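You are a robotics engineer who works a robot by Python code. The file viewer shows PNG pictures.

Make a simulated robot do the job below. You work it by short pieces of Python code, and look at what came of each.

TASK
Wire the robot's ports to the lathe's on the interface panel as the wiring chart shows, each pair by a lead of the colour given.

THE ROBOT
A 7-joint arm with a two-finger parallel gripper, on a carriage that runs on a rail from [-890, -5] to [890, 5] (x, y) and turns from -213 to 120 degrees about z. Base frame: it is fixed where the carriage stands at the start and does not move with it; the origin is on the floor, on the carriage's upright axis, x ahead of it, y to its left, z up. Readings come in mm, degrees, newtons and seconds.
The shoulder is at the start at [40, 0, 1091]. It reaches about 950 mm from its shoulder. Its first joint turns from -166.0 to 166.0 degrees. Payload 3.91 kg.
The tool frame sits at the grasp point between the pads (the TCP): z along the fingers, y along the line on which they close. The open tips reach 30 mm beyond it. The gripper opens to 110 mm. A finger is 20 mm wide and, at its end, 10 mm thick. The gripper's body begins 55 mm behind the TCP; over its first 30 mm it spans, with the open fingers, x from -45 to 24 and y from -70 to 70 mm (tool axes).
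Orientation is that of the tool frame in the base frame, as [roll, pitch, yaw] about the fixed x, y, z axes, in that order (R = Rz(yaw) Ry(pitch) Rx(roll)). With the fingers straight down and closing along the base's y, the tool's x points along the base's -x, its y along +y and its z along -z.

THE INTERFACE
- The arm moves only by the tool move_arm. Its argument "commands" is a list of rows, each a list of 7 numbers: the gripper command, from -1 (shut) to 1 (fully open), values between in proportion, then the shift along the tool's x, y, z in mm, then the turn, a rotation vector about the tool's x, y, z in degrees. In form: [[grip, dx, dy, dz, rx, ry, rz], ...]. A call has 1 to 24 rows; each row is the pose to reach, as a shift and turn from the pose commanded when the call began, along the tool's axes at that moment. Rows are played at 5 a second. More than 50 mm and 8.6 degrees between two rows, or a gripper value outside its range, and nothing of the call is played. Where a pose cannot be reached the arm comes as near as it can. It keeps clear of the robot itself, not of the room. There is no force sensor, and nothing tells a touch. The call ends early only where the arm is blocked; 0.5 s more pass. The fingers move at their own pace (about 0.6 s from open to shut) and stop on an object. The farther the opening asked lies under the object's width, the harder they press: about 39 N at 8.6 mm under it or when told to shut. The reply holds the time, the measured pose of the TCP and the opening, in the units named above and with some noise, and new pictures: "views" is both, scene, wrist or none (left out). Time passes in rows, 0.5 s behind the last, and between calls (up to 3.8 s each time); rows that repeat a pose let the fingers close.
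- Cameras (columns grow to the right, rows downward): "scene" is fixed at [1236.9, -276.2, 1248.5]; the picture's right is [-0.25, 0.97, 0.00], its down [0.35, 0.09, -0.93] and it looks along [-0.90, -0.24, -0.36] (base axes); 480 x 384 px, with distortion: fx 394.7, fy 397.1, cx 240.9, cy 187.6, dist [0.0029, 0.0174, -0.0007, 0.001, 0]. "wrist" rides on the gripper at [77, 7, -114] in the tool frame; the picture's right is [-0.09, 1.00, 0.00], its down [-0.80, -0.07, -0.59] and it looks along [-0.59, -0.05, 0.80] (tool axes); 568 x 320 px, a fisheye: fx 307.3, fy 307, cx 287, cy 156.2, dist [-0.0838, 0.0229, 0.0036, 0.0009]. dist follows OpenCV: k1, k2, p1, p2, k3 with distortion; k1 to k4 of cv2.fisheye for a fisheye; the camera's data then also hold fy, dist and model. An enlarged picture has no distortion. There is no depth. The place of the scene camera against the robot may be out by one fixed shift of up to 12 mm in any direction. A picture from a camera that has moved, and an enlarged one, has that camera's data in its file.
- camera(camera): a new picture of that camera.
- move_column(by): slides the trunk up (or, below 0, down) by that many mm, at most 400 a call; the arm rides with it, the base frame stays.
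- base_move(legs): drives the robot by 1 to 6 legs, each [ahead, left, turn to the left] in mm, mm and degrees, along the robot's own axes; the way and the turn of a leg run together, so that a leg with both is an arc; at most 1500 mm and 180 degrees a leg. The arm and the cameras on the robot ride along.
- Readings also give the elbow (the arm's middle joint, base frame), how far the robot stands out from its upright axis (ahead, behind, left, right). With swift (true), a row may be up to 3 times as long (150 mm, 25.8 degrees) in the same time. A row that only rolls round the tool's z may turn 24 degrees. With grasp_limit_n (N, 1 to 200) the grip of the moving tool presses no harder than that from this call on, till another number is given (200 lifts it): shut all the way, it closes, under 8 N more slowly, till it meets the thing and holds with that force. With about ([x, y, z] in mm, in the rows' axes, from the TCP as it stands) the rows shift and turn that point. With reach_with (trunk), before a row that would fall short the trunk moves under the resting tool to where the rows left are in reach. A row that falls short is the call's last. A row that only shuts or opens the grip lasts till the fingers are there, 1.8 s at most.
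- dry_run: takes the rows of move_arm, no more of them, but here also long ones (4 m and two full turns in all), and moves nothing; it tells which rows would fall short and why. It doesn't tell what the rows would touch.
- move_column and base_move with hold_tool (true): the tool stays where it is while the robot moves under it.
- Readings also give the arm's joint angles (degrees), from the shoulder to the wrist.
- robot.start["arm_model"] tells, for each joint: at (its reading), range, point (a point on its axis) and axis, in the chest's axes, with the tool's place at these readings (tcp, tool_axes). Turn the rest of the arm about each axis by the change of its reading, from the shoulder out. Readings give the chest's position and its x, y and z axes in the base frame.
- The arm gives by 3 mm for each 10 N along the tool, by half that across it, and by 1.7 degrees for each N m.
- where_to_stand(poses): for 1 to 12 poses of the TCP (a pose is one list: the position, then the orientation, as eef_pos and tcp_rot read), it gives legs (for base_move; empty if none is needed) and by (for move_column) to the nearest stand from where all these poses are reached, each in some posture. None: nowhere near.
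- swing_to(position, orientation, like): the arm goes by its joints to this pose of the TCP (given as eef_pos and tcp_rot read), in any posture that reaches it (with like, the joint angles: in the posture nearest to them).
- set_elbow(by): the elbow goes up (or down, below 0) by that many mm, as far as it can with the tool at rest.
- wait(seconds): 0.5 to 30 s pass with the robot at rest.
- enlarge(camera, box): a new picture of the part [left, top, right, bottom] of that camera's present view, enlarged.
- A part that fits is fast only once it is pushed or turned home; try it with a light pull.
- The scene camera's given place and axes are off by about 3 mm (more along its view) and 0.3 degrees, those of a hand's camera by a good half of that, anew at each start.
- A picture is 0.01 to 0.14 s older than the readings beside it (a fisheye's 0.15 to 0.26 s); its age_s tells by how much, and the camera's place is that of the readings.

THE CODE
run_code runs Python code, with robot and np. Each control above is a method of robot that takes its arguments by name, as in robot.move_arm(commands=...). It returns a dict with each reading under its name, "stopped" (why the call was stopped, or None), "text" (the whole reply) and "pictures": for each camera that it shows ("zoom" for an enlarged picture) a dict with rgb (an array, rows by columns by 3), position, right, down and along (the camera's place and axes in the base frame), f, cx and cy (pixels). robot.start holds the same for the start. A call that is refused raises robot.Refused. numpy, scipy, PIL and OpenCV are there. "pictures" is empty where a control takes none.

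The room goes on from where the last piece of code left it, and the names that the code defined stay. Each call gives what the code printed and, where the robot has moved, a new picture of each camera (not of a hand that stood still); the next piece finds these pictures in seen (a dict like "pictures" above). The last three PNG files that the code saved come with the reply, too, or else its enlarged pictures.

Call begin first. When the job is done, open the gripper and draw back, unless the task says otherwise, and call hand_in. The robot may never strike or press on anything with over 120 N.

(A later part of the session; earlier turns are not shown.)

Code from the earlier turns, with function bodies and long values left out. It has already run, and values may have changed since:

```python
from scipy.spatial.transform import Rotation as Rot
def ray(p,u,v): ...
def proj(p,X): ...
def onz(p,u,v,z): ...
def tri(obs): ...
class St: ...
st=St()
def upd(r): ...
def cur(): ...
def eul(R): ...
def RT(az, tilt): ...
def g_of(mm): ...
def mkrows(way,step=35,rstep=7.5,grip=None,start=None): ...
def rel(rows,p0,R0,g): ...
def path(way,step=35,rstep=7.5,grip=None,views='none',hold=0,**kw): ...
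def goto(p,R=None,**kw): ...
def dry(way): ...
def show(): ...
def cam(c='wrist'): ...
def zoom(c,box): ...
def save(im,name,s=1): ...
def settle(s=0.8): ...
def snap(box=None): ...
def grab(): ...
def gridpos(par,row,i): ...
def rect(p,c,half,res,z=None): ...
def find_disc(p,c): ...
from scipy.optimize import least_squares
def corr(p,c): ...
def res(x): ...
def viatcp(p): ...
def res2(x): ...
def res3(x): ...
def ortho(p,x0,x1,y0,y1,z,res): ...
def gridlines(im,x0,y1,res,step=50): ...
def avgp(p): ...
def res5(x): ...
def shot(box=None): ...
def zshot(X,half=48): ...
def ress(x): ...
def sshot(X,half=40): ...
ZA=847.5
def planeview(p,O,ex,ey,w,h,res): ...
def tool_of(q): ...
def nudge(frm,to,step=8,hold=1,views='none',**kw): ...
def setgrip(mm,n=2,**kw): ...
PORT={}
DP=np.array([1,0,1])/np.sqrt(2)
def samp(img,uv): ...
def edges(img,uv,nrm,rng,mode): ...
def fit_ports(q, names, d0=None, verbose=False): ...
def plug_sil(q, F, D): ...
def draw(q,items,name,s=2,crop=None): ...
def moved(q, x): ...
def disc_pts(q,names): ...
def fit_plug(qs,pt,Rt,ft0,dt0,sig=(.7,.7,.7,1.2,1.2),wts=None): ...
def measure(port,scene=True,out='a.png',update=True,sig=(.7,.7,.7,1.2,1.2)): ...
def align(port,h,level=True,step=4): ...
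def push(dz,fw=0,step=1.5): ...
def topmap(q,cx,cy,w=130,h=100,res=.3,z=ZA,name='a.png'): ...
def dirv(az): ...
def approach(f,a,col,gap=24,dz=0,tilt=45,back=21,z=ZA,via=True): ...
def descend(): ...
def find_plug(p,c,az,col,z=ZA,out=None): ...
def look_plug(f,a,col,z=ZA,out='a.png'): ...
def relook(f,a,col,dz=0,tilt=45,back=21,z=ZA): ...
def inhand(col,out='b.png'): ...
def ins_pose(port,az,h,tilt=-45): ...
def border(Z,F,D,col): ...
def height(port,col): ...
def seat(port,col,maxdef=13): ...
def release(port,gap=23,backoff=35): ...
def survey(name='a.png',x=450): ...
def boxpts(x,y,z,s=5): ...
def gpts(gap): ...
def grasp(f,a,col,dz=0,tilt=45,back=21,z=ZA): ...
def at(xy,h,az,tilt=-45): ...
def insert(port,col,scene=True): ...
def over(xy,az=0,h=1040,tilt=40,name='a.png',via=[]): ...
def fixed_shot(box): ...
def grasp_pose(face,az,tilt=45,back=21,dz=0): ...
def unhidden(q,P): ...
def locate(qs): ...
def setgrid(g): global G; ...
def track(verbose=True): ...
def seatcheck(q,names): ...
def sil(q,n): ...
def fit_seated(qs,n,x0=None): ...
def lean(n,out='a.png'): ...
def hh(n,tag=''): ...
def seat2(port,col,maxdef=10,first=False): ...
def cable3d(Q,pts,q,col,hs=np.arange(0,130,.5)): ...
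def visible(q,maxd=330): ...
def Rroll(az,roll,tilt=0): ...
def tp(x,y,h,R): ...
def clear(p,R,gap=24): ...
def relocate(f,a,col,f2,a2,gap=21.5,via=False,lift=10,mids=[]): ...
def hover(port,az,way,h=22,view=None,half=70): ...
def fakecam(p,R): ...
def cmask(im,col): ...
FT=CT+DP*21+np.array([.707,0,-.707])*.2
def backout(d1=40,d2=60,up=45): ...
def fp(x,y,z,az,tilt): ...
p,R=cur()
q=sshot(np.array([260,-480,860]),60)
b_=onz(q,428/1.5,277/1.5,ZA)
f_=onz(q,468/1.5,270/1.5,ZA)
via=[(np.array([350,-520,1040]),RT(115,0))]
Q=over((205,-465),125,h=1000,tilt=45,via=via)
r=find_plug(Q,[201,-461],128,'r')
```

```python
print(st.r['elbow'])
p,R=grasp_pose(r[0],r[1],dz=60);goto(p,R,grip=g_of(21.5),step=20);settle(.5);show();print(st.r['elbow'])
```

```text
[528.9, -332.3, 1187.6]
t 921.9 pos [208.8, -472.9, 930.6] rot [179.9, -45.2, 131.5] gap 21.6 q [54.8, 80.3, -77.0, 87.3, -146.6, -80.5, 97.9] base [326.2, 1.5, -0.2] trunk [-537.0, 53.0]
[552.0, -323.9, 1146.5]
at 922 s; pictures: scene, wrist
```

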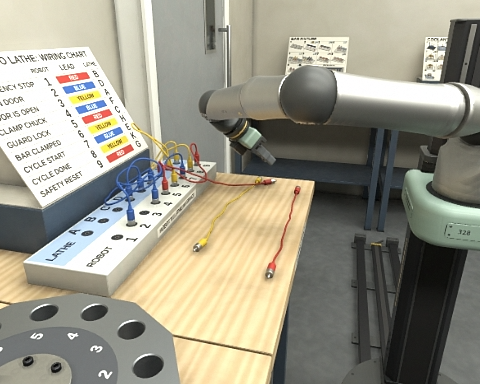

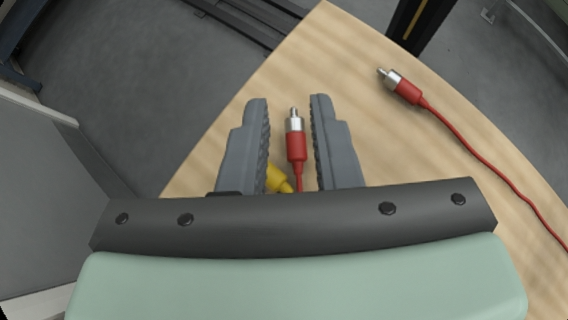

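```python
f,a=relocate(r[0],r[1],'r',[245,-428,ZA],r[1]-3,lift=12);show()
```

```text
plug [ 187.64 -446.    847.5 ] az 131.6 w 0.83 err [-0.49  0.33  8.  ]
at grasp err [ 0.89 -0.18  0.54]
plug [ 188.08 -446.27  847.5 ] az 131.6 w 0.78 err [0.47 0.1  0.54]
plug [ 249.04 -417.99  847.5 ] az 108.4 w 0.84 err [ 5.61 -3.15  4.19]
t 932.8 pos [264.5, -454.7, 874.4] rot [179.5, -45.0, 128.6] gap 23.5 q [49.0, 84.3, -73.4, 90.4, -141.3, -81.2, 104.3] base [326.2, 1.5, -0.2] trunk [-537.0, 53.0]
at 933 s; pictures: scene, wrist, a.png
```

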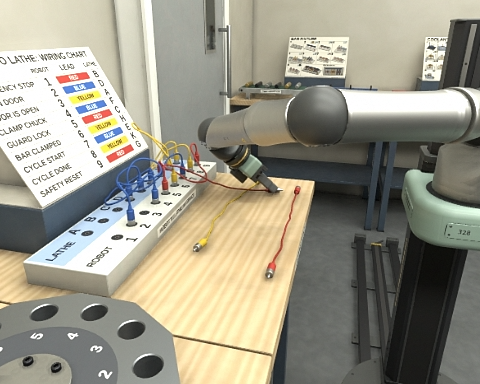

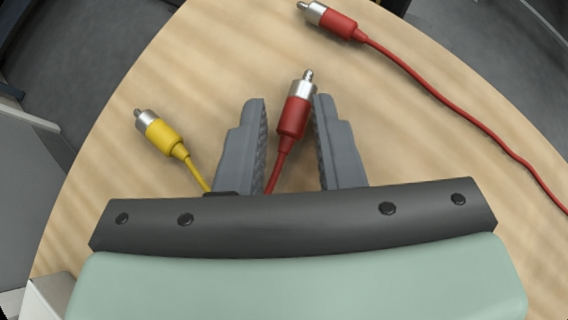

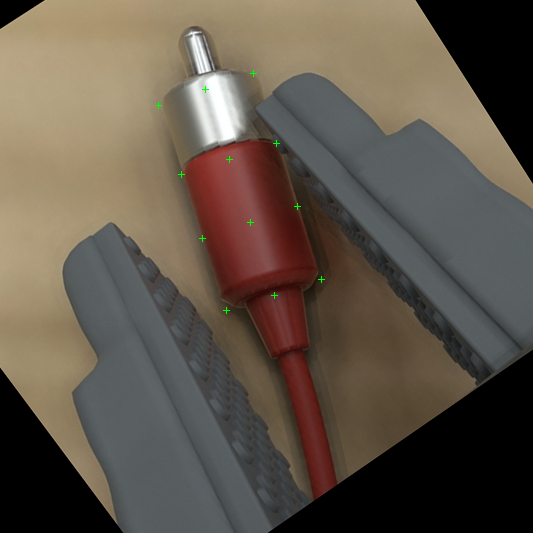

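```python
setgrip(40,n=3);p,R=cur();goto(p+[0,0,35],R,step=6);settle(1.5)
Q=shot([180,0,400,200]);topmap(Q,255,-440,w=90,h=70,res=.2,name='b.png');show()
r=find_plug(Q,[256,-438],105,'r');print(r)
```

```text
t 936.9 pos [265.9, -455.5, 908.0] rot [179.5, -45.0, 128.6] gap 40.7 q [48.4, 82.3, -75.5, 91.0, -142.9, -82.8, 103.0] base [326.2, 1.5, -0.2] trunk [-543.0, 47.0]
(array([ 249.87, -418.6 ,  847.5 ]), np.float64(107.49106045168747), np.float64(0.8936589646749837))
at 937 s; pictures: scene, wrist, b.png
```

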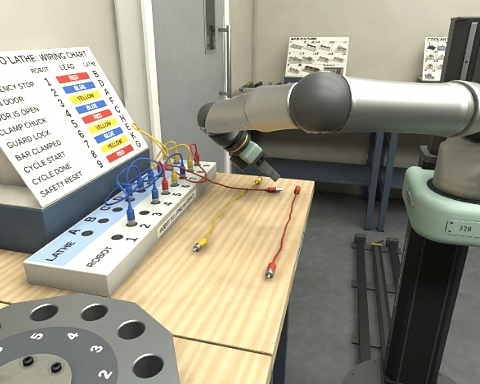

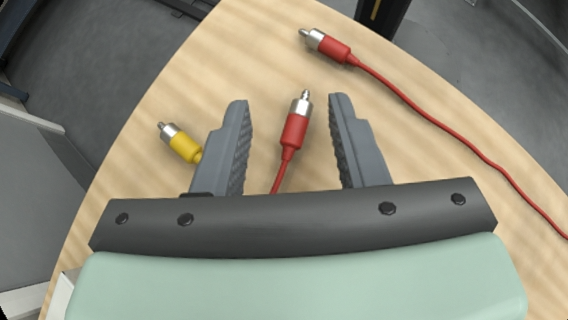

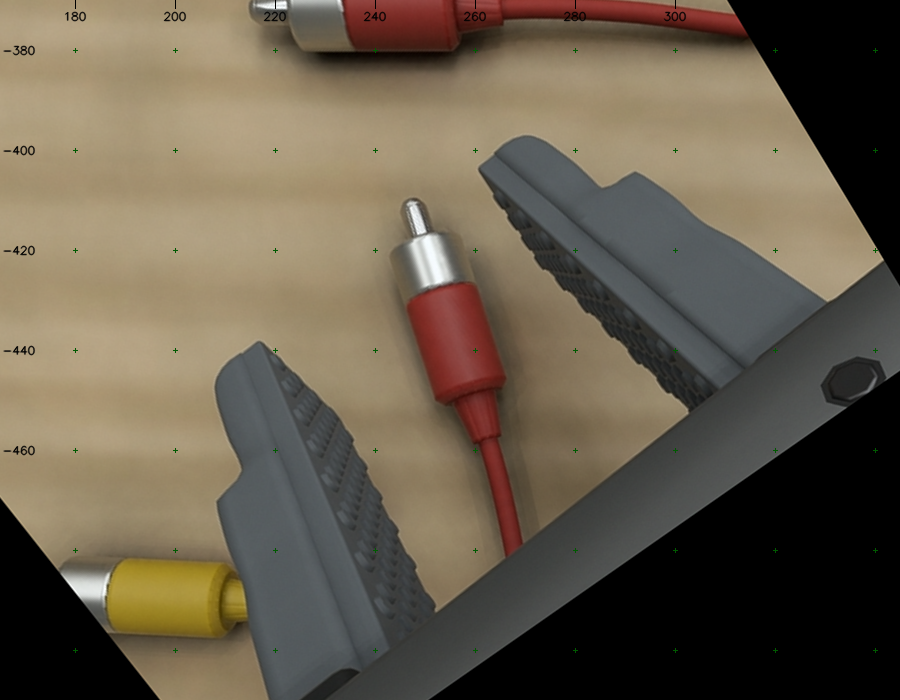

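```python
t=dry([grasp_pose(r[0],r[1],dz=35),grasp_pose(r[0],r[1])]);print(t,clear(*grasp_pose(r[0],r[1])))
assert t.startswith('every')
f,a=approach(r[0],r[1],'r',gap=24,via=False)
grasp(f,a,'r');show();print(st.r['elbow'])
```

```text
every row is in reach {'panel': 64.8, 'stand': 206.0, 'plugs': {}}
plug [ 248.75 -418.95  847.5 ] az 108.3 w 0.88 err [0.33 0.55 7.83]
at grasp err [ 0.42 -0.22 -0.65]
plug [ 249.28 -419.35  847.5 ] az 109.1 w 0.86 err [-0.56  0.04 -0.65]
inhand s -0.2 fit [-0.33  0.03 -0.22 -0.09 -0.39] gap 13.6
t 944.8 pos [257.2, -451.6, 914.0] rot [179.9, -44.9, 107.9] gap 13.6 q [56.1, 82.8, -75.9, 85.1, -139.5, -96.1, 115.5] base [326.2, 1.5, -0.2] trunk [-543.0, 47.0]
[546.9, -333.6, 1134.3]
at 945 s; pictures: scene, wrist, a.png, b.png
```

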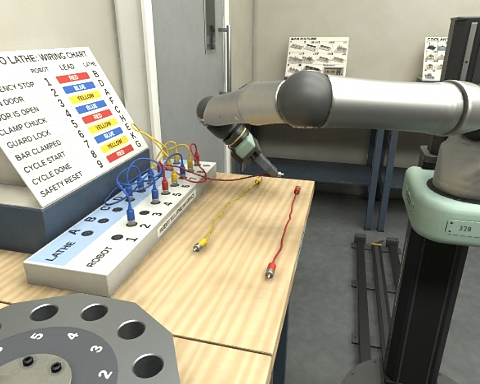

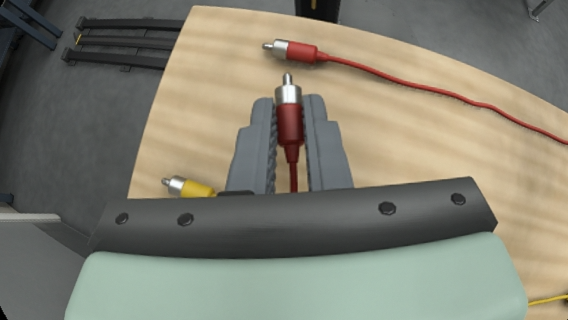

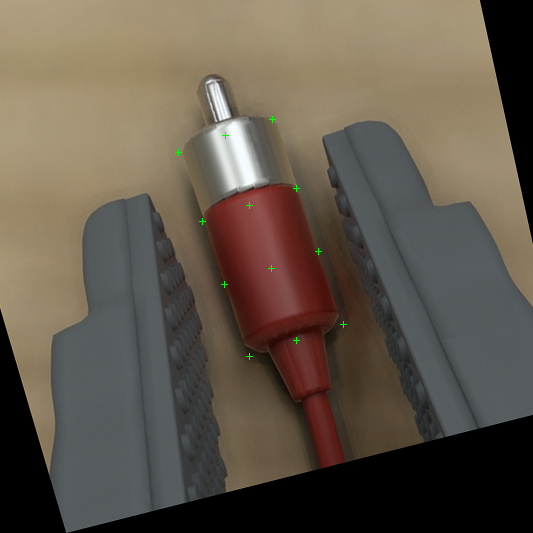

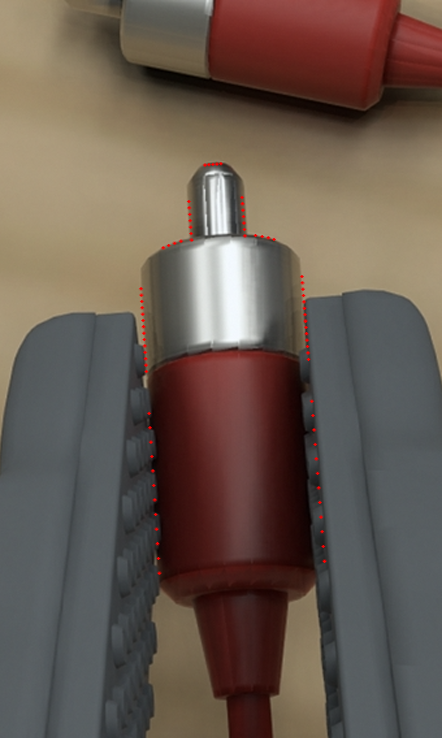

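```python
w=[fp(275,-440,950,105,35),fp(320,-480,1000,95,0),fp(400,-530,1030,75,-45)]
t=dry(w);print(t);assert t.startswith('every')
path(w,step=16,rstep=5);settle(.5);show();print(st.r['elbow'])
upd(robot.base_move(legs=[[150,0,0]],hold_tool=True));show();print(st.r['elbow'])
save(sshot(PORT['5']+[0,50,60],90),'c.png',1.5)
```

```text
every row is in reach
t 950.2 pos [407.8, -508.3, 1065.8] rot [-179.6, 45.1, 75.2] gap 13.6 q [12.8, 68.4, -97.5, 127.6, -78.4, -48.3, 129.6] base [326.2, 1.5, -0.2] trunk [-543.0, 47.0]
[697.6, -109.7, 1243.9]
t 953.8 pos [408.5, -508.7, 1065.9] rot [-179.6, 45.0, 75.5] gap 13.6 q [35.0, 64.0, -95.1, 127.9, -69.8, -58.0, 105.8] base [470.0, 3.3, -0.0] trunk [-544.0, 46.0]
[769.4, -224.5, 1266.7]
at 954 s; pictures: scene, wrist, c.png
```

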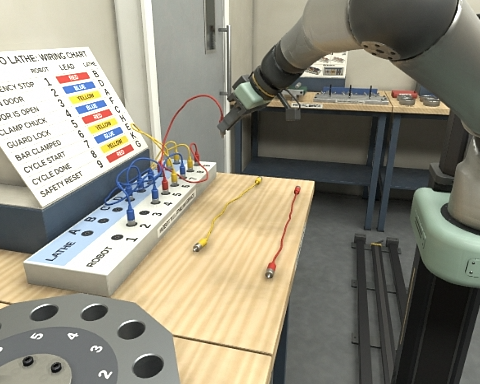

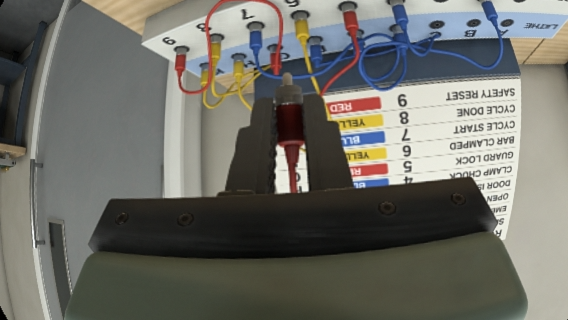

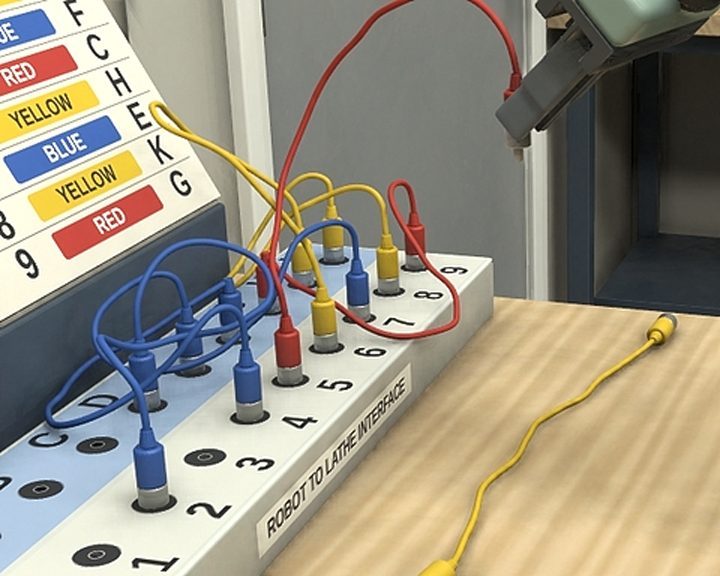

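```python
upd(robot.set_elbow(by=120));show();print(st.r['elbow'])
w=[fp(480,-600,1040,50,-45)]
t=dry(w);print(t);assert t.startswith('every')
path(w,step=16,rstep=5)
upd(robot.base_move(legs=[[110,0,0]],hold_tool=True));show();print(st.r['elbow'])
w=[fp(550,-690,1030,25,-45),fp(592,-735,1000,14,-45)]
print(dry(w+[at((592,-735),13,14),ins_pose('C',14,13),ins_pose('C',14,-9)]))
print([clear(*x) for x in w+[at((592,-735),13,14),ins_pose('C',14,0)]])
```

```text
t 955.3 pos [408.6, -508.7, 1065.8] rot [-179.6, 45.0, 75.5] gap 13.6 q [36.4, 38.3, -79.9, 127.9, -73.1, -32.4, 93.9] base [470.1, 3.3, -0.0] trunk [-544.0, 46.0]
[685.9, -168.3, 1391.3]
every row is in reach
t 960.4 pos [490.5, -583.5, 1074.1] rot [179.6, 45.3, 49.9] gap 13.6 q [39.7, 63.7, -88.0, 109.2, -95.0, -37.5, 152.8] base [584.8, 4.4, -0.1] trunk [-544.0, 46.0]
[863.2, -245.0, 1264.4]
would fall short: row 1, 2, 3, 4, 5 (row 1: joint 7 at its end (1 is at the shoulder); short by 89.0 mm and 18.0 degrees; another posture of the arm reaches the last pose; with reach_with the robot looks for a place from which the rows are in reach)
[{'panel': 151.2, 'stand': 127.3, 'plugs': {}}, {'panel': 121.2, 'stand': 71.3, 'plugs': {}}, {'panel': 19.4, 'stand': 35.8, 'plugs': {}}, {'panel': 6.4, 'stand': 40.0, 'plugs': {'2': 13.9}}]
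at 960 s; pictures: scene, wrist
```

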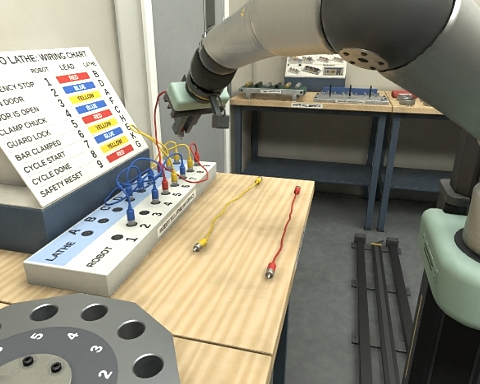

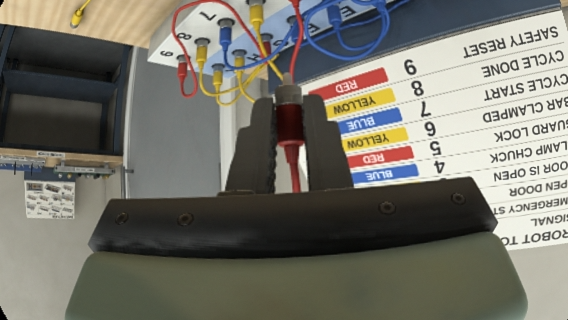

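```python
am=robot.start['arm_model'];print(am)
print([k for k in st.r.keys()])
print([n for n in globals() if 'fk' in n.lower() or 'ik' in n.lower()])
```

```text
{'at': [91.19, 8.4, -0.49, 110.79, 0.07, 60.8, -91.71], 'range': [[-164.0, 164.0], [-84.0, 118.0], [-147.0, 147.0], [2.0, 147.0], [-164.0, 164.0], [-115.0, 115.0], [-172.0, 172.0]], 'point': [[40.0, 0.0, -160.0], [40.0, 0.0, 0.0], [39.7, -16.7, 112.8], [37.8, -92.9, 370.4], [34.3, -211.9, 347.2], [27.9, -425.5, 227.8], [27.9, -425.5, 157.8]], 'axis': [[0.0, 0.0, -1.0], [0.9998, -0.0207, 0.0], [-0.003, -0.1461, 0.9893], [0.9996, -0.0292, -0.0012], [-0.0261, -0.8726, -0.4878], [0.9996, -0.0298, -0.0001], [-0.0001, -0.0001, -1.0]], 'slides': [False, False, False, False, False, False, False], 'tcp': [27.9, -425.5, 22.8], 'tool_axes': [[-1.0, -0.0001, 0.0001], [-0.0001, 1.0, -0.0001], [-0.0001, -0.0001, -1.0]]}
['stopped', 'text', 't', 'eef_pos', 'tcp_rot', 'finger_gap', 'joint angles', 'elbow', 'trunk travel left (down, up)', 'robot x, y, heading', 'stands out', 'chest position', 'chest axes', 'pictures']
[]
at 960 s; pictures: none, as the robot has not moved
```

```python
AQ=np.array(am['at']);AP=np.array(am['point']);AA=np.array(am['axis']);AA/=np.linalg.norm(AA,axis=1)[:,None];AR=np.array(am['range'])
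def fk(q,pts=False):
    R=np.eye(3);t=np.zeros(3);P=[]
    for i in range(7):
        P.append(R@AP[i]+t)
        Ri=Rot.from_rotvec(AA[i]*np.radians(q[i]-AQ[i])).as_matrix();t=t+R@(AP[i]-Ri@AP[i]);R=R@Ri
    C=np.array(st.r['chest axes']).T;c=np.array(st.r['chest position'])
    p=C@(R@np.array(am['tcp'])+t)+c;Rt=C@R@np.array(am['tool_axes']).T
    U,_,Vt=np.linalg.svd(Rt);Rt=U@Vt
    return (p,Rt,np.array(P)@C.T+c) if pts else (p,Rt)
q0=np.array(st.r['joint angles']);p,R=cur();pf,Rf,P=fk(q0,True);print(pf-p,np.degrees(Rot.from_matrix(Rf@R.T).as_rotvec()),P.round())
def azt(R):
    y=R[:,1];return np.degrees(np.arctan2(-R[1,2],-R[0,2])).round(),np.degrees(np.arccos(-R[2,2])).round()
def ikp(p,q,fix,w=None):
    # position-only IK with some joints fixed, nearest to q
    free=[i for i in range(7) if i not in fix];q=np.array(q,float)
    for i,v in fix.items(): q[i]=v
    def f(x):
        qq=q.copy();qq[free]=x;return np.r_[fk(qq)[0]-p,0.05*(x-q[free])]
    qq=q.copy();qq[free]=least_squares(f,q[free]).x;return qq
for q6 in (-37,-25,-12,0,12,25,37):
    qq=ikp(p,q0,{4:q0[4],5:q6,6:q0[6],2:q0[2]});pp,RR=fk(qq);print(q6,qq.round(),azt(RR),(RR@st.dt).round(2))
```

```text
[ 2.06 -0.75  0.29] [ 0.05 -0.01 -0.02] [[ 624.    2.  939.]
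 [ 624.    2. 1099.]
 [ 703.  -63. 1150.]
 [ 863. -245. 1266.]
 [ 786. -338. 1262.]
 [ 585. -472. 1219.]
 [ 554. -510. 1169.]]
-37 [ 40.  64. -88. 109. -95. -37. 153.] (np.float64(50.0), np.float64(46.0)) [-0.01 -0.   -1.  ]
-25 [ 36.  69. -88. 111. -95. -25. 153.] (np.float64(42.0), np.float64(57.0)) [-0.25 -0.04 -0.97]
-12 [ 33.  79. -88. 113. -95. -12. 153.] (np.float64(36.0), np.float64(72.0)) [-0.55 -0.05 -0.83]
0 [ 31.  92. -88. 114. -95.   0. 153.] (np.float64(35.0), np.float64(89.0)) [-0.8  -0.07 -0.59]
12 [ 32. 104. -88. 114. -95.  12. 153.] (np.float64(39.0), np.float64(105.0)) [-0.95 -0.11 -0.28]
25 [ 34. 114. -88. 113. -95.  25. 153.] (np.float64(47.0), np.float64(119.0)) [-0.99 -0.16  0.04]
37 [ 38. 120. -88. 112. -95.  37. 153.] (np.float64(58.0), np.float64(128.0)) [-0.94 -0.22  0.27]
at 960 s; pictures: none, as the robot has not moved
```

```python
for q3 in (-60,-40,-20,0):
    qq=ikp(p,[70,35,q3,110,-60,0,100],{5:0,2:q3});pp,RR,P=fk(qq,True);print(q3,qq.round(),azt(RR),P[3].round())
fin=[fp(480,-600,1040,50,-45),fp(550,-690,1030,25,-45),fp(592,-735,1000,14,-45)]
for name,mid in [('a',[fp(480,-600,1040,50,-75)]),('b',[fp(480,-600,1040,40,-88),fp(480,-600,1040,70,-80),fp(480,-600,1040,75,-45)]),('c',[fp(480,-600,1040,75,-45),fp(480,-600,1040,60,-70),fp(480,-600,1040,20,-70)])]:
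    print(name,dry(mid+fin)[:200])
```

```text
-60 [ 48.  38. -60. 114. -60.   0. 100.] (np.float64(51.0), np.float64(53.0)) [ 767. -202. 1388.]
-40 [ 65.  26. -40. 114. -60.   0. 100.] (np.float64(62.0), np.float64(48.0)) [ 684. -185. 1427.]
-20 [ 84.  22. -20. 114. -60.   0. 100.] (np.float64(70.0), np.float64(46.0)) [ 630. -173. 1438.]
0 [103.  21.   0. 114. -60.   0. 100.] (np.float64(77.0), np.float64(46.0)) [ 587. -163. 1441.]
a every row is in reach
b would fall short: row 5, 6 (row 5: joint 7 at its end (1 is at the shoulder); short by 88.0 mm and 18.0 degrees; another posture of the arm reaches the last pose; with reach_with the robot looks for a
c every row is in reach
at 960 s; pictures: scene, wrist
```

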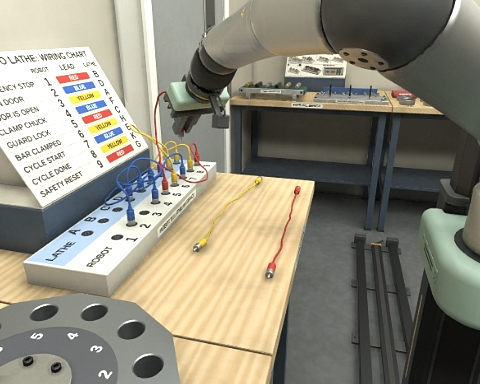

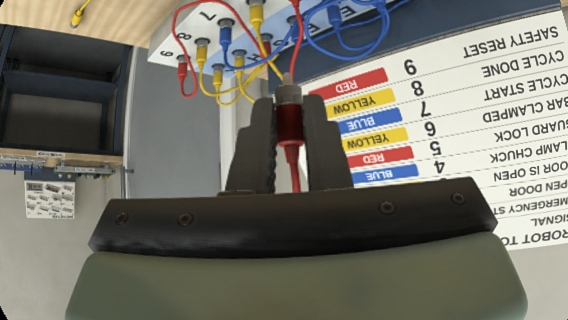

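```python
upd(robot.set_elbow(by=150));show();print(st.r['elbow'])
for name,mid in [('0',[]),('a',[fp(480,-600,1040,50,-58)]),('a2',[fp(480,-600,1040,50,-75)]),('c',[fp(480,-600,1040,60,-55),fp(480,-600,1040,35,-55)])]:
    print(name,dry(mid+fin)[:200])
```

```text
t 961.7 pos [490.7, -583.8, 1074.1] rot [179.6, 45.3, 49.9] gap 13.6 q [45.8, 42.0, -67.0, 109.2, -128.2, -15.4, 171.9] base [584.9, 4.4, -0.1] trunk [-544.0, 46.0]
[786.9, -212.8, 1371.3]
0 would fall short: row 2, 3 (row 2: joint 7 at its end (1 is at the shoulder); short by 87.0 mm and 18.0 degrees; another posture of the arm reaches the last pose; with reach_with the robot looks for a
a every row is in reach
a2 every row is in reach
c every row is in reach
at 962 s; pictures: scene, wrist
```

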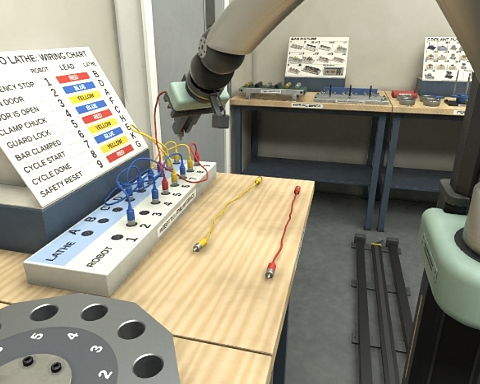

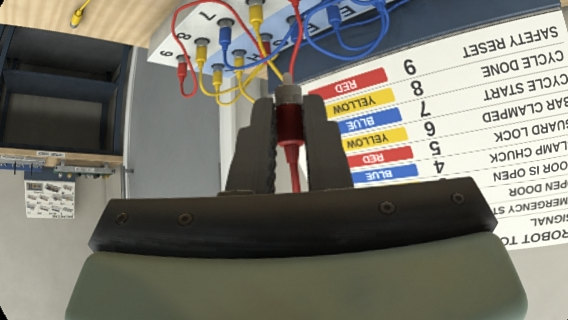

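```python
q0=np.array(st.r['joint angles']);p,R=cur();off=p-fk(q0)[0];w=[];qq=q0
for q6 in (-8,0,8,16):
    qq=ikp(p-off,qq,{4:q0[4],5:q6,6:q0[6]-2,2:q0[2]});pp,RR=fk(qq);w.append((pp+off,RR));print(q6,qq.round(),azt(RR))
t=dry(w+fin);print(t)
print(dry(w+[fp(480,-600,1040,30,-60)]+fin[1:]))
```

```text
-8 [  44.   43.  -67.  111. -128.   -8.  170.] (np.float64(48.0), np.float64(51.0))
0 [  42.   45.  -67.  113. -128.    0.  170.] (np.float64(46.0), np.float64(58.0))
8 [  40.   48.  -67.  115. -128.    8.  170.] (np.float64(45.0), np.float64(65.0))
16 [  39.   52.  -67.  117. -128.   16.  170.] (np.float64(44.0), np.float64(72.0))
would fall short: row 6, 7 (row 6: joint 7 at its end (1 is at the shoulder); short by 88.0 mm and 18.0 degrees; another posture of the arm reaches the last pose; with reach_with the robot looks for a place from which the rows are in reach)
every row is in reach
at 962 s; pictures: scene, wrist
```

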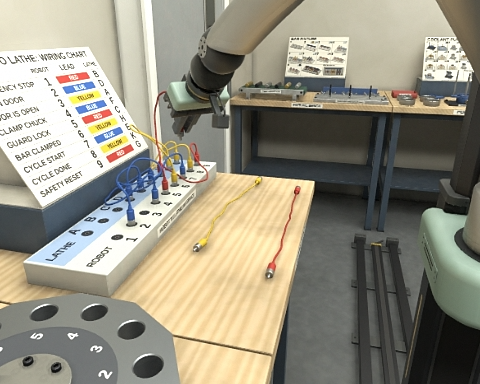

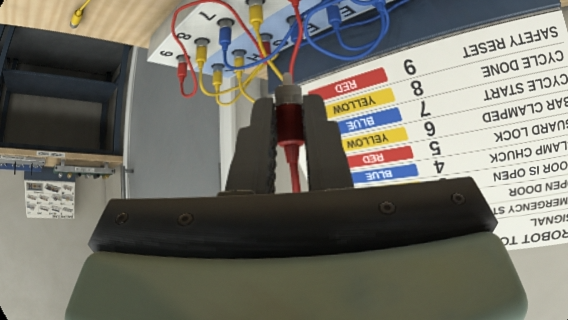

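```python
path(w,step=8,rstep=2.5);show();print(st.r['elbow'])
if st.r['joint angles'][5]>0:
    w2=[fp(480,-600,1040,30,-62),fp(500,-630,1035,25,-45)]
    t=dry(w2+fin[1:]);print(t);assert t.startswith('every')
    path(w2,step=8,rstep=2.5);show();print(st.r['elbow'])
```

```text
t 965.0 pos [492.5, -583.7, 1074.5] rot [-135.4, 64.9, 91.3] gap 13.6 q [45.0, 43.9, -56.3, 116.8, -118.3, 24.8, 153.3] base [584.9, 4.4, -0.1] trunk [-544.0, 46.0]
[798.6, -213.4, 1359.5]
every row is in reach
t 969.4 pos [520.2, -620.7, 1069.4] rot [-180.0, 44.5, 24.7] gap 13.6 q [68.3, 37.3, -27.6, 90.4, -37.0, 42.5, 92.0] base [584.9, 4.4, -0.1] trunk [-544.0, 46.0]
[700.8, -242.7, 1384.0]
at 969 s; pictures: scene, wrist
```

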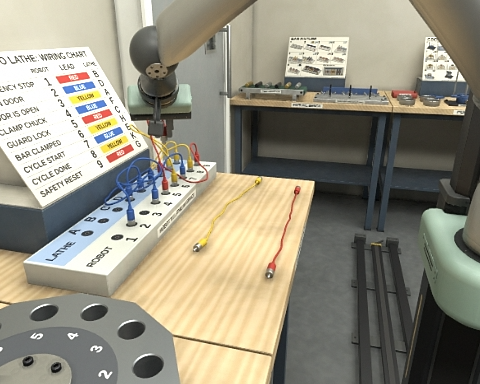

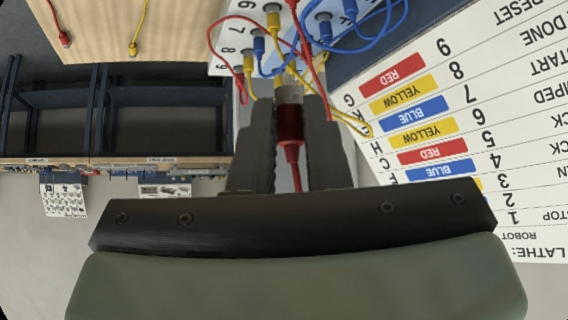

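```python
upd(robot.move_column(by=-100,hold_tool=True));show()
w=[fp(550,-690,1020,20,-45),fp(590,-735,985,14,-45)]
t=dry(w+[at((590,-735),13,14),ins_pose('C',14,13),at((525,-730),13,14),ins_pose('C',14,-9)]);print(t);assert t.startswith('every')
path(w,step=12,rstep=3);settle(.5);show();print(st.r['elbow'])
save(sshot(PORT['C']+[0,20,50],70),'c.png',1.5)
```

```text
t 971.5 pos [518.2, -619.7, 1069.8] rot [-179.9, 45.0, 24.8] gap 13.6 q [69.9, 30.5, -25.5, 83.4, -35.2, 53.1, 82.9] base [584.9, 4.4, -0.1] trunk [-444.0, 146.0]
every row is in reach
t 975.1 pos [612.2, -728.0, 1019.6] rot [179.9, 44.8, 14.3] gap 13.6 q [72.5, 60.1, -22.8, 36.9, -25.2, 79.3, 85.9] base [584.9, 4.4, -0.1] trunk [-444.0, 146.0]
[715.4, -331.0, 1157.1]
at 975 s; pictures: scene, wrist, c.png
```

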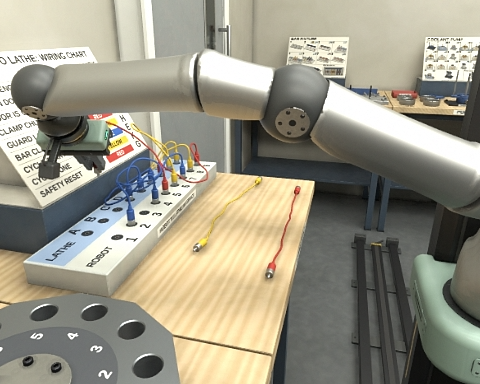

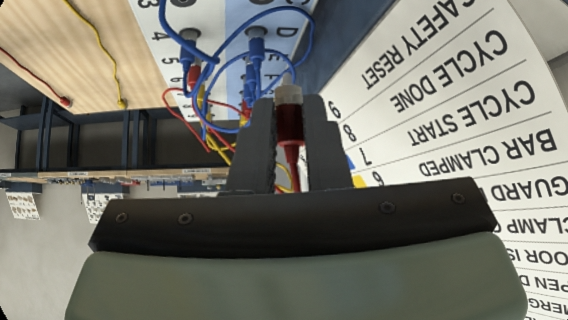

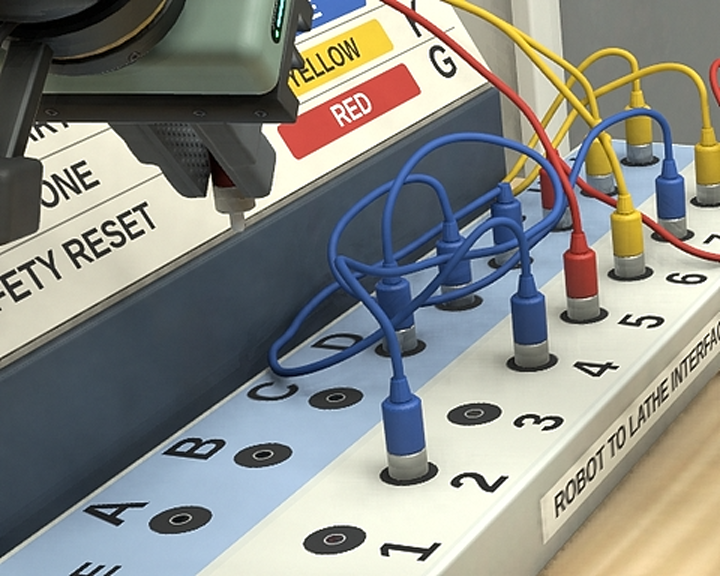

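```python
path([at((588,-734),50,14),at((580,-730),17,14)],step=8,rstep=3);settle(.6);show();track()
m=measure('C',sig=(1.,.7,.7,1.5,1.5))
save(sshot(PORT['C']+[0,10,30],50),'c.png',1.5)
```

```text
t 978.4 pos [601.0, -725.5, 937.5] rot [179.9, 44.9, 13.9] gap 13.6 q [71.1, 61.9, -24.1, 47.4, -25.2, 69.5, 92.4] base [584.9, 4.4, -0.1] trunk [-444.0, 146.0]
panel moved now [0.   0.02] -0.01 deg | total [-4.03  7.98] 1.52 deg n 808 of 810
C camfix [-0.59  0.04 -1.33  0.06  0.19 -0.02] {'n': 368, 'of': 382, 'rms': 0.29} inhand d [-0.59 -0.09  0.44  1.08  0.41] | tip [29.37 -3.71  6.88] face h 16.7 lean [0.84 0.23]
at 979 s; pictures: scene, wrist, a.png, c.png
```

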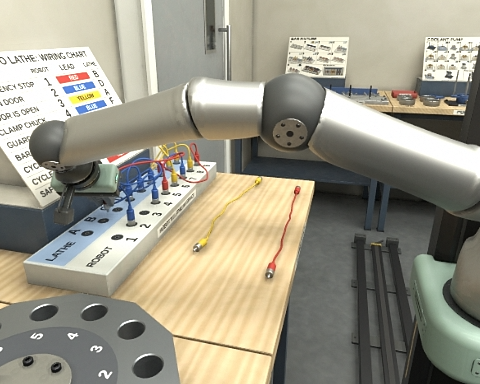

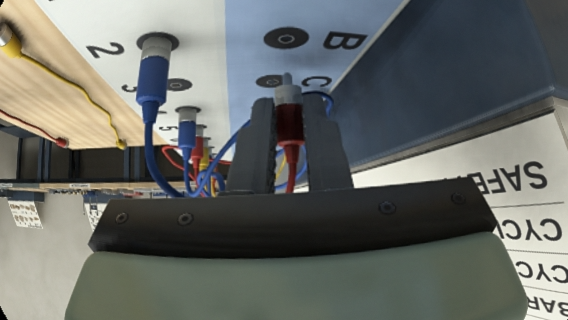

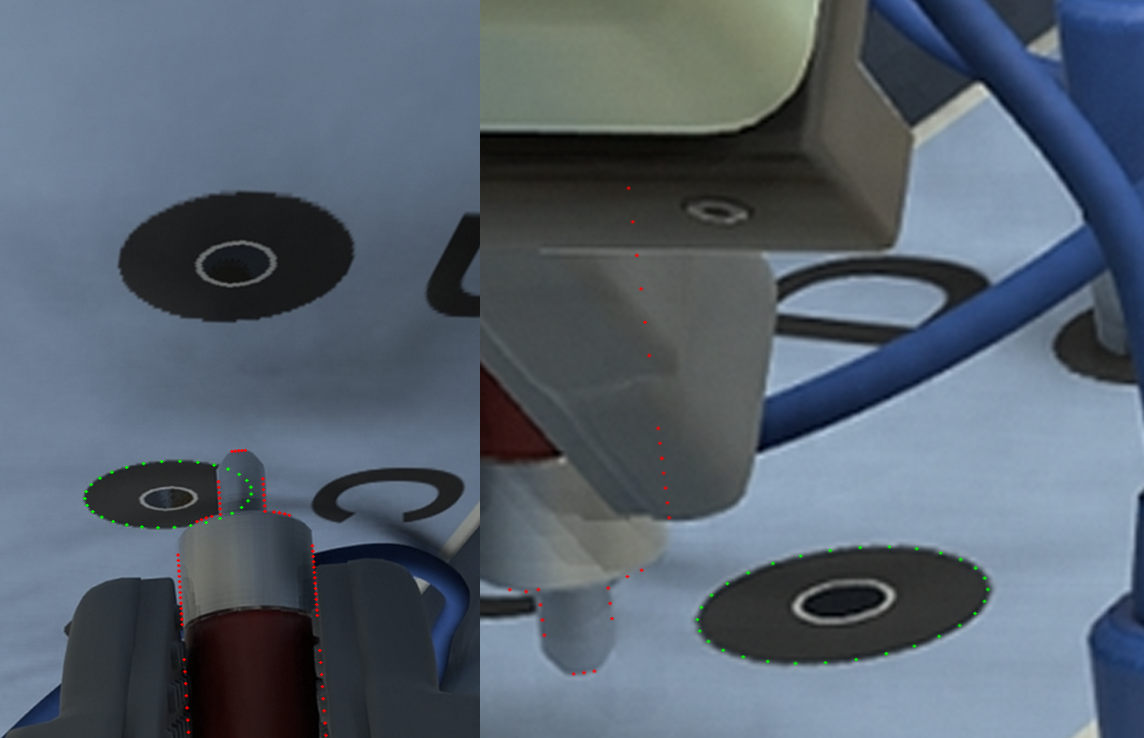

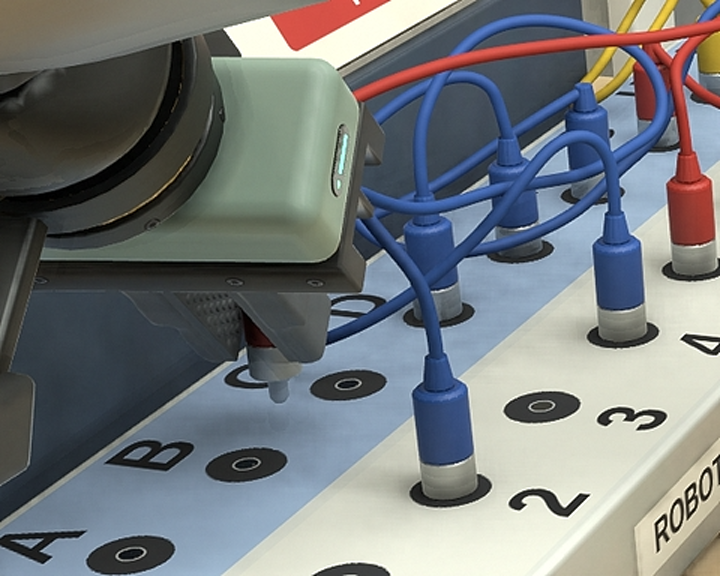

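```python
m=st.m;R=m['Rt'];v=np.cross(m['D'],[0,0,-1.]);R=Rot.from_rotvec(v).as_matrix()@R
tgt=lambda dx,dy,h:(PORT['C']+[dx,dy,h]-R@st.ft,R)
print(clear(*tgt(-18,0,13)))
nudge((m['pt'],m['Rt']),tgt(22,-1,13),step=4,hold=0)
nudge(tgt(22,-1,13),tgt(-18,0,13),step=4);settle(1.0)
save(sshot(PORT['C']+[0,10,30],40),'b.png',1.5)
nudge(tgt(-18,0,13),tgt(0,0,13),step=4);settle(.8);show()
m=measure('C',sig=(1.,.7,.7,1.5,1.5))
save(sshot(PORT['C']+[0,10,30],40),'c.png',1.5)
```

```text
{'panel': 19.7, 'stand': 43.2, 'plugs': {'D': 24.5}}
t 986.0 pos [573.3, -721.1, 932.9] rot [179.9, 45.6, 13.9] gap 13.6 q [72.5, 60.4, -23.9, 51.5, -27.1, 66.0, 92.7] base [584.9, 4.4, -0.1] trunk [-444.0, 146.0]
C camfix [-0.91 -0.1  -1.16  0.05  0.28 -0.03] {'n': 366, 'of': 383, 'rms': 0.29} inhand d [0.1  0.11 0.38 2.91 0.24] | tip [0.49 0.   2.46] face h 12.2 lean [2.94 0.54]
at 986 s; pictures: scene, wrist, b.png, a.png, c.png
```

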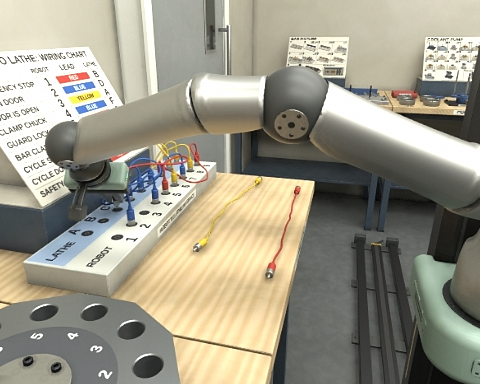

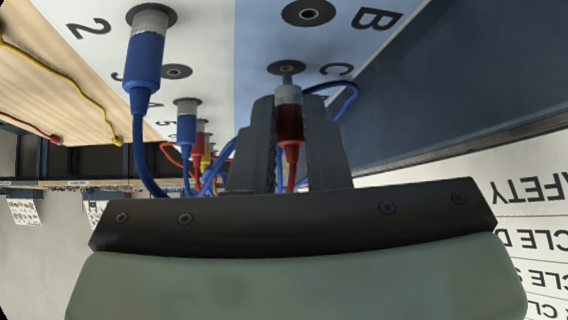

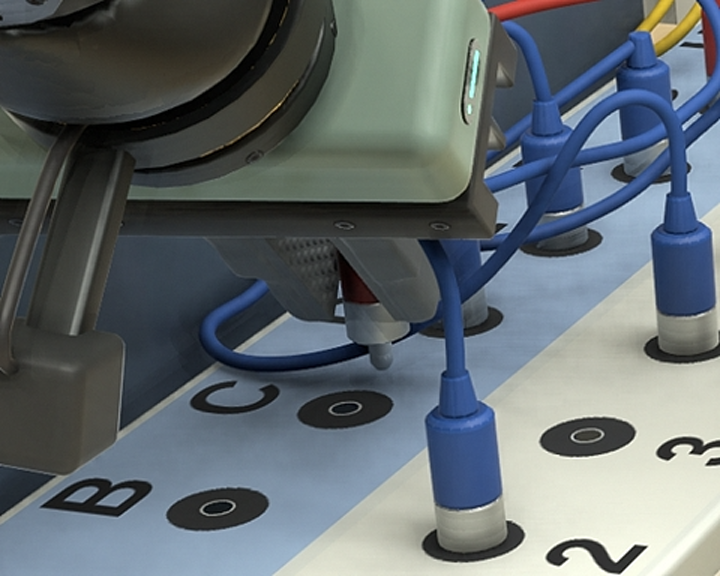

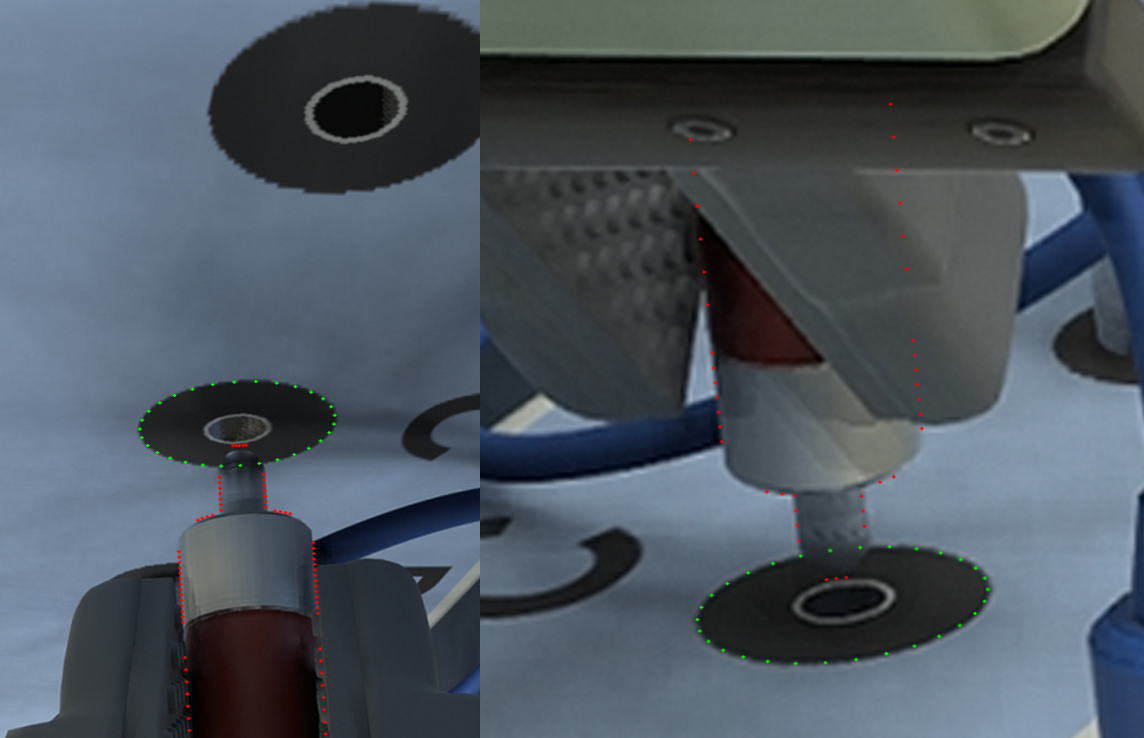

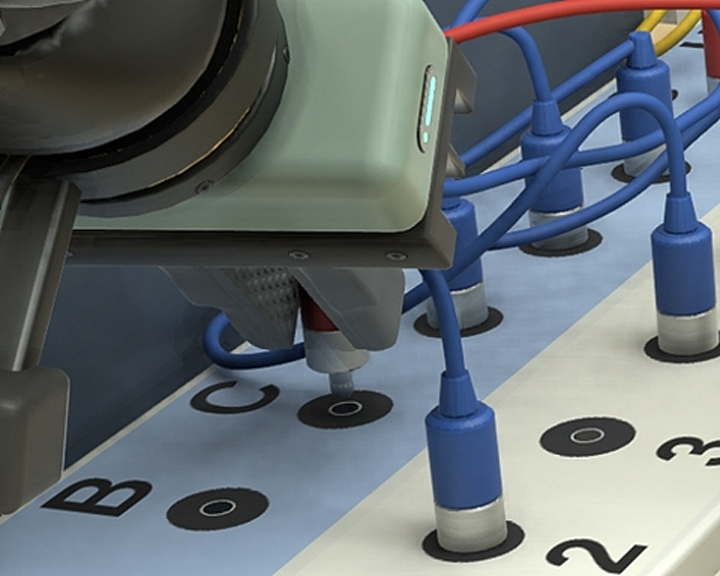

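```python
def setin(s,x):
    ft0=FT+DP*s;dt0=DP;ex=np.array([dt0[2],0,-dt0[0]]);ey=np.array([0,1.,0])
    st.ft=ft0+ex*x[0]+ey*x[1]+dt0*x[2];d=dt0+ex*np.radians(x[3])+ey*np.radians(x[4]);st.dt=d/np.linalg.norm(d)
setin(-0.2,[-0.33,0.03,-0.22,-0.09,-0.39]);print(st.ft,st.dt)
m=measure('C',sig=(.3,.3,.3,.1,.1),update=False)
F=m['pt']+m['Rt']@st.ft-PORT['C'];print('face',F,'lean',np.degrees(m['Rt']@st.dt)[:2])
st.m['D']=m['Rt']@st.dt
align('C',12.5);m=measure('C',sig=(.3,.3,.3,.1,.1),update=False,out='b.png')
F=m['pt']+m['Rt']@st.ft-PORT['C'];print('face',F,'lean',np.degrees(m['Rt']@st.dt)[:2])
```

```text
[ 9.06  0.53 40.04] [ 0.71 -0.01  0.71]
C camfix [-0.91 -0.1  -1.16  0.05  0.28 -0.03] {'n': 367, 'of': 383, 'rms': 0.29} inhand d [-0.29 -0.03  0.28  0.01  0.05] | tip [-0.01  0.03  2.99] face h 12.8 lean [-1.06  0.17]
face [ 0.47  0.05 13.06] lean [-1.09  0.21]
C camfix [-0.52  0.38 -0.54  0.04  0.24  0.02] {'n': 360, 'of': 380, 'rms': 0.29} inhand d [-0.28 -0.02  0.34  0.02  0.05] | tip [0.3  0.17 2.05] face h 11.8 lean [-0.19  0.07]
face [ 0.62  0.21 12.18] lean [-0.23  0.12]
at 987 s; pictures: scene, wrist, a.png, b.png
```

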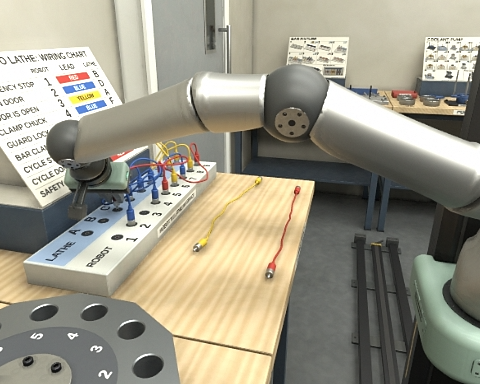

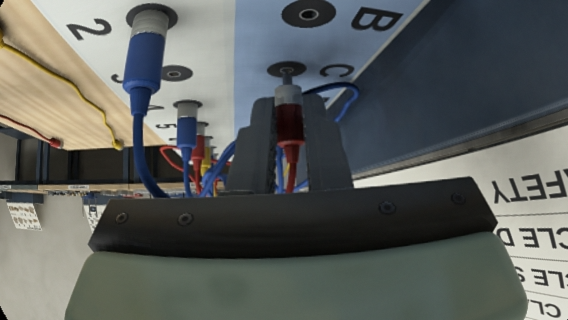

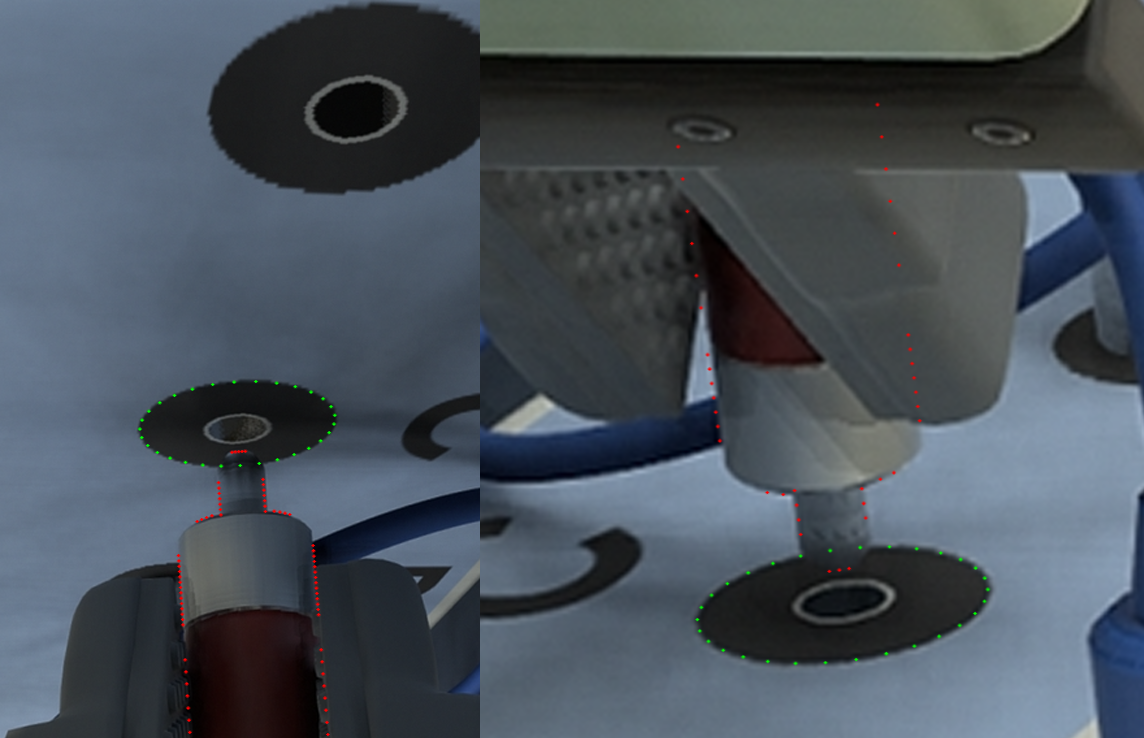

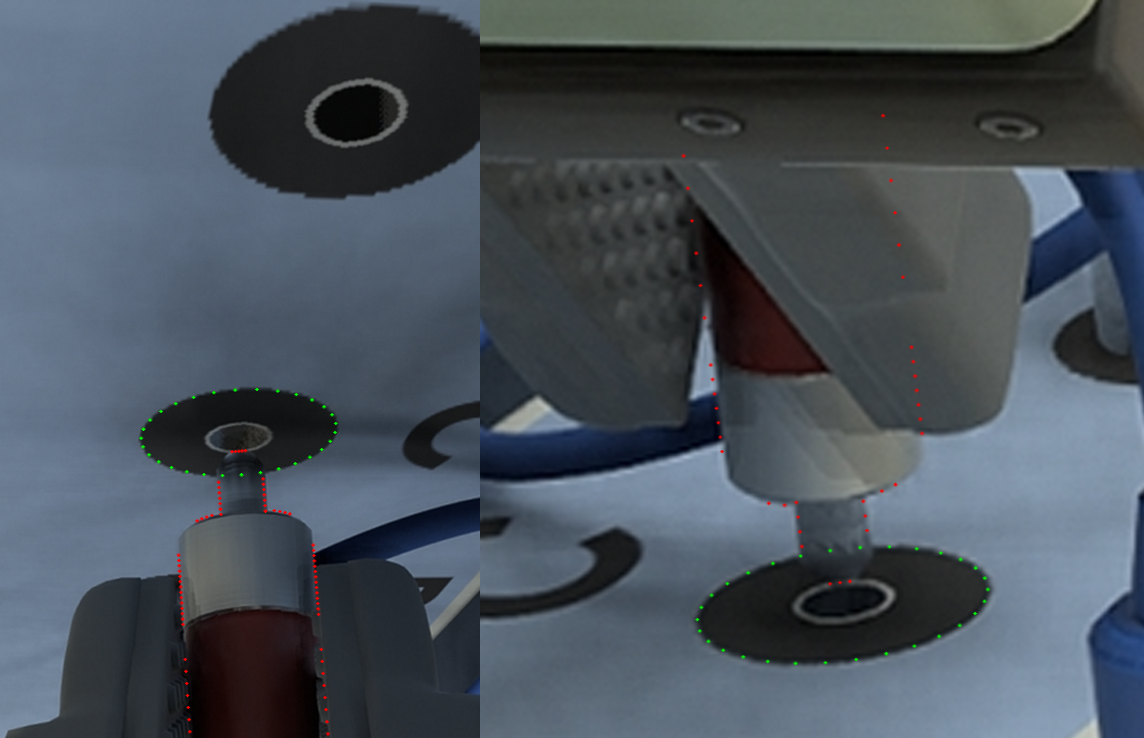

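```python
st.ft=st.ft+np.array([st.dt[2],0,-st.dt[0]])*(-0.25)+st.dt*0.25
ok=seat('C','r');print(ok);show();save(st.Z,'a.png')
save(sshot(PORT['C']+[0,10,30],40),'c.png',1.5)
```

```text
cmd 5.5 hand [-0.1   0.05  7.61] slip 0.00 plug h 7.61
 cmd 2.5 hand [-0.08  0.06  5.97] slip 0.00 plug h 5.97
 cmd -0.5 hand [-0.09  0.05  5.06] slip 0.00 plug h 5.06
 cmd -3.5 hand [-0.12  0.02  1.9 ] slip 0.00 plug h 1.90
 cmd -6.5 hand [-0.09  0.    0.18] slip 0.00 plug h 0.18
 cmd -8.5 hand [-0.08  0.    0.15] slip 0.00 plug h 0.15
 light pull: plug h 0.21
panel moved now [0. 0.] 0.00 deg | total [-4.02  7.98] 1.52 deg n 772 of 777
True
t 1000.9 pos [571.9, -722.1, 919.5] rot [179.6, 44.9, 13.5] gap 13.6 q [72.6, 60.9, -24.0, 52.3, -26.4, 64.6, 93.3] base [584.9, 4.4, -0.1] trunk [-444.0, 146.0]
at 1001 s; pictures: scene, wrist, a.png, c.png
```

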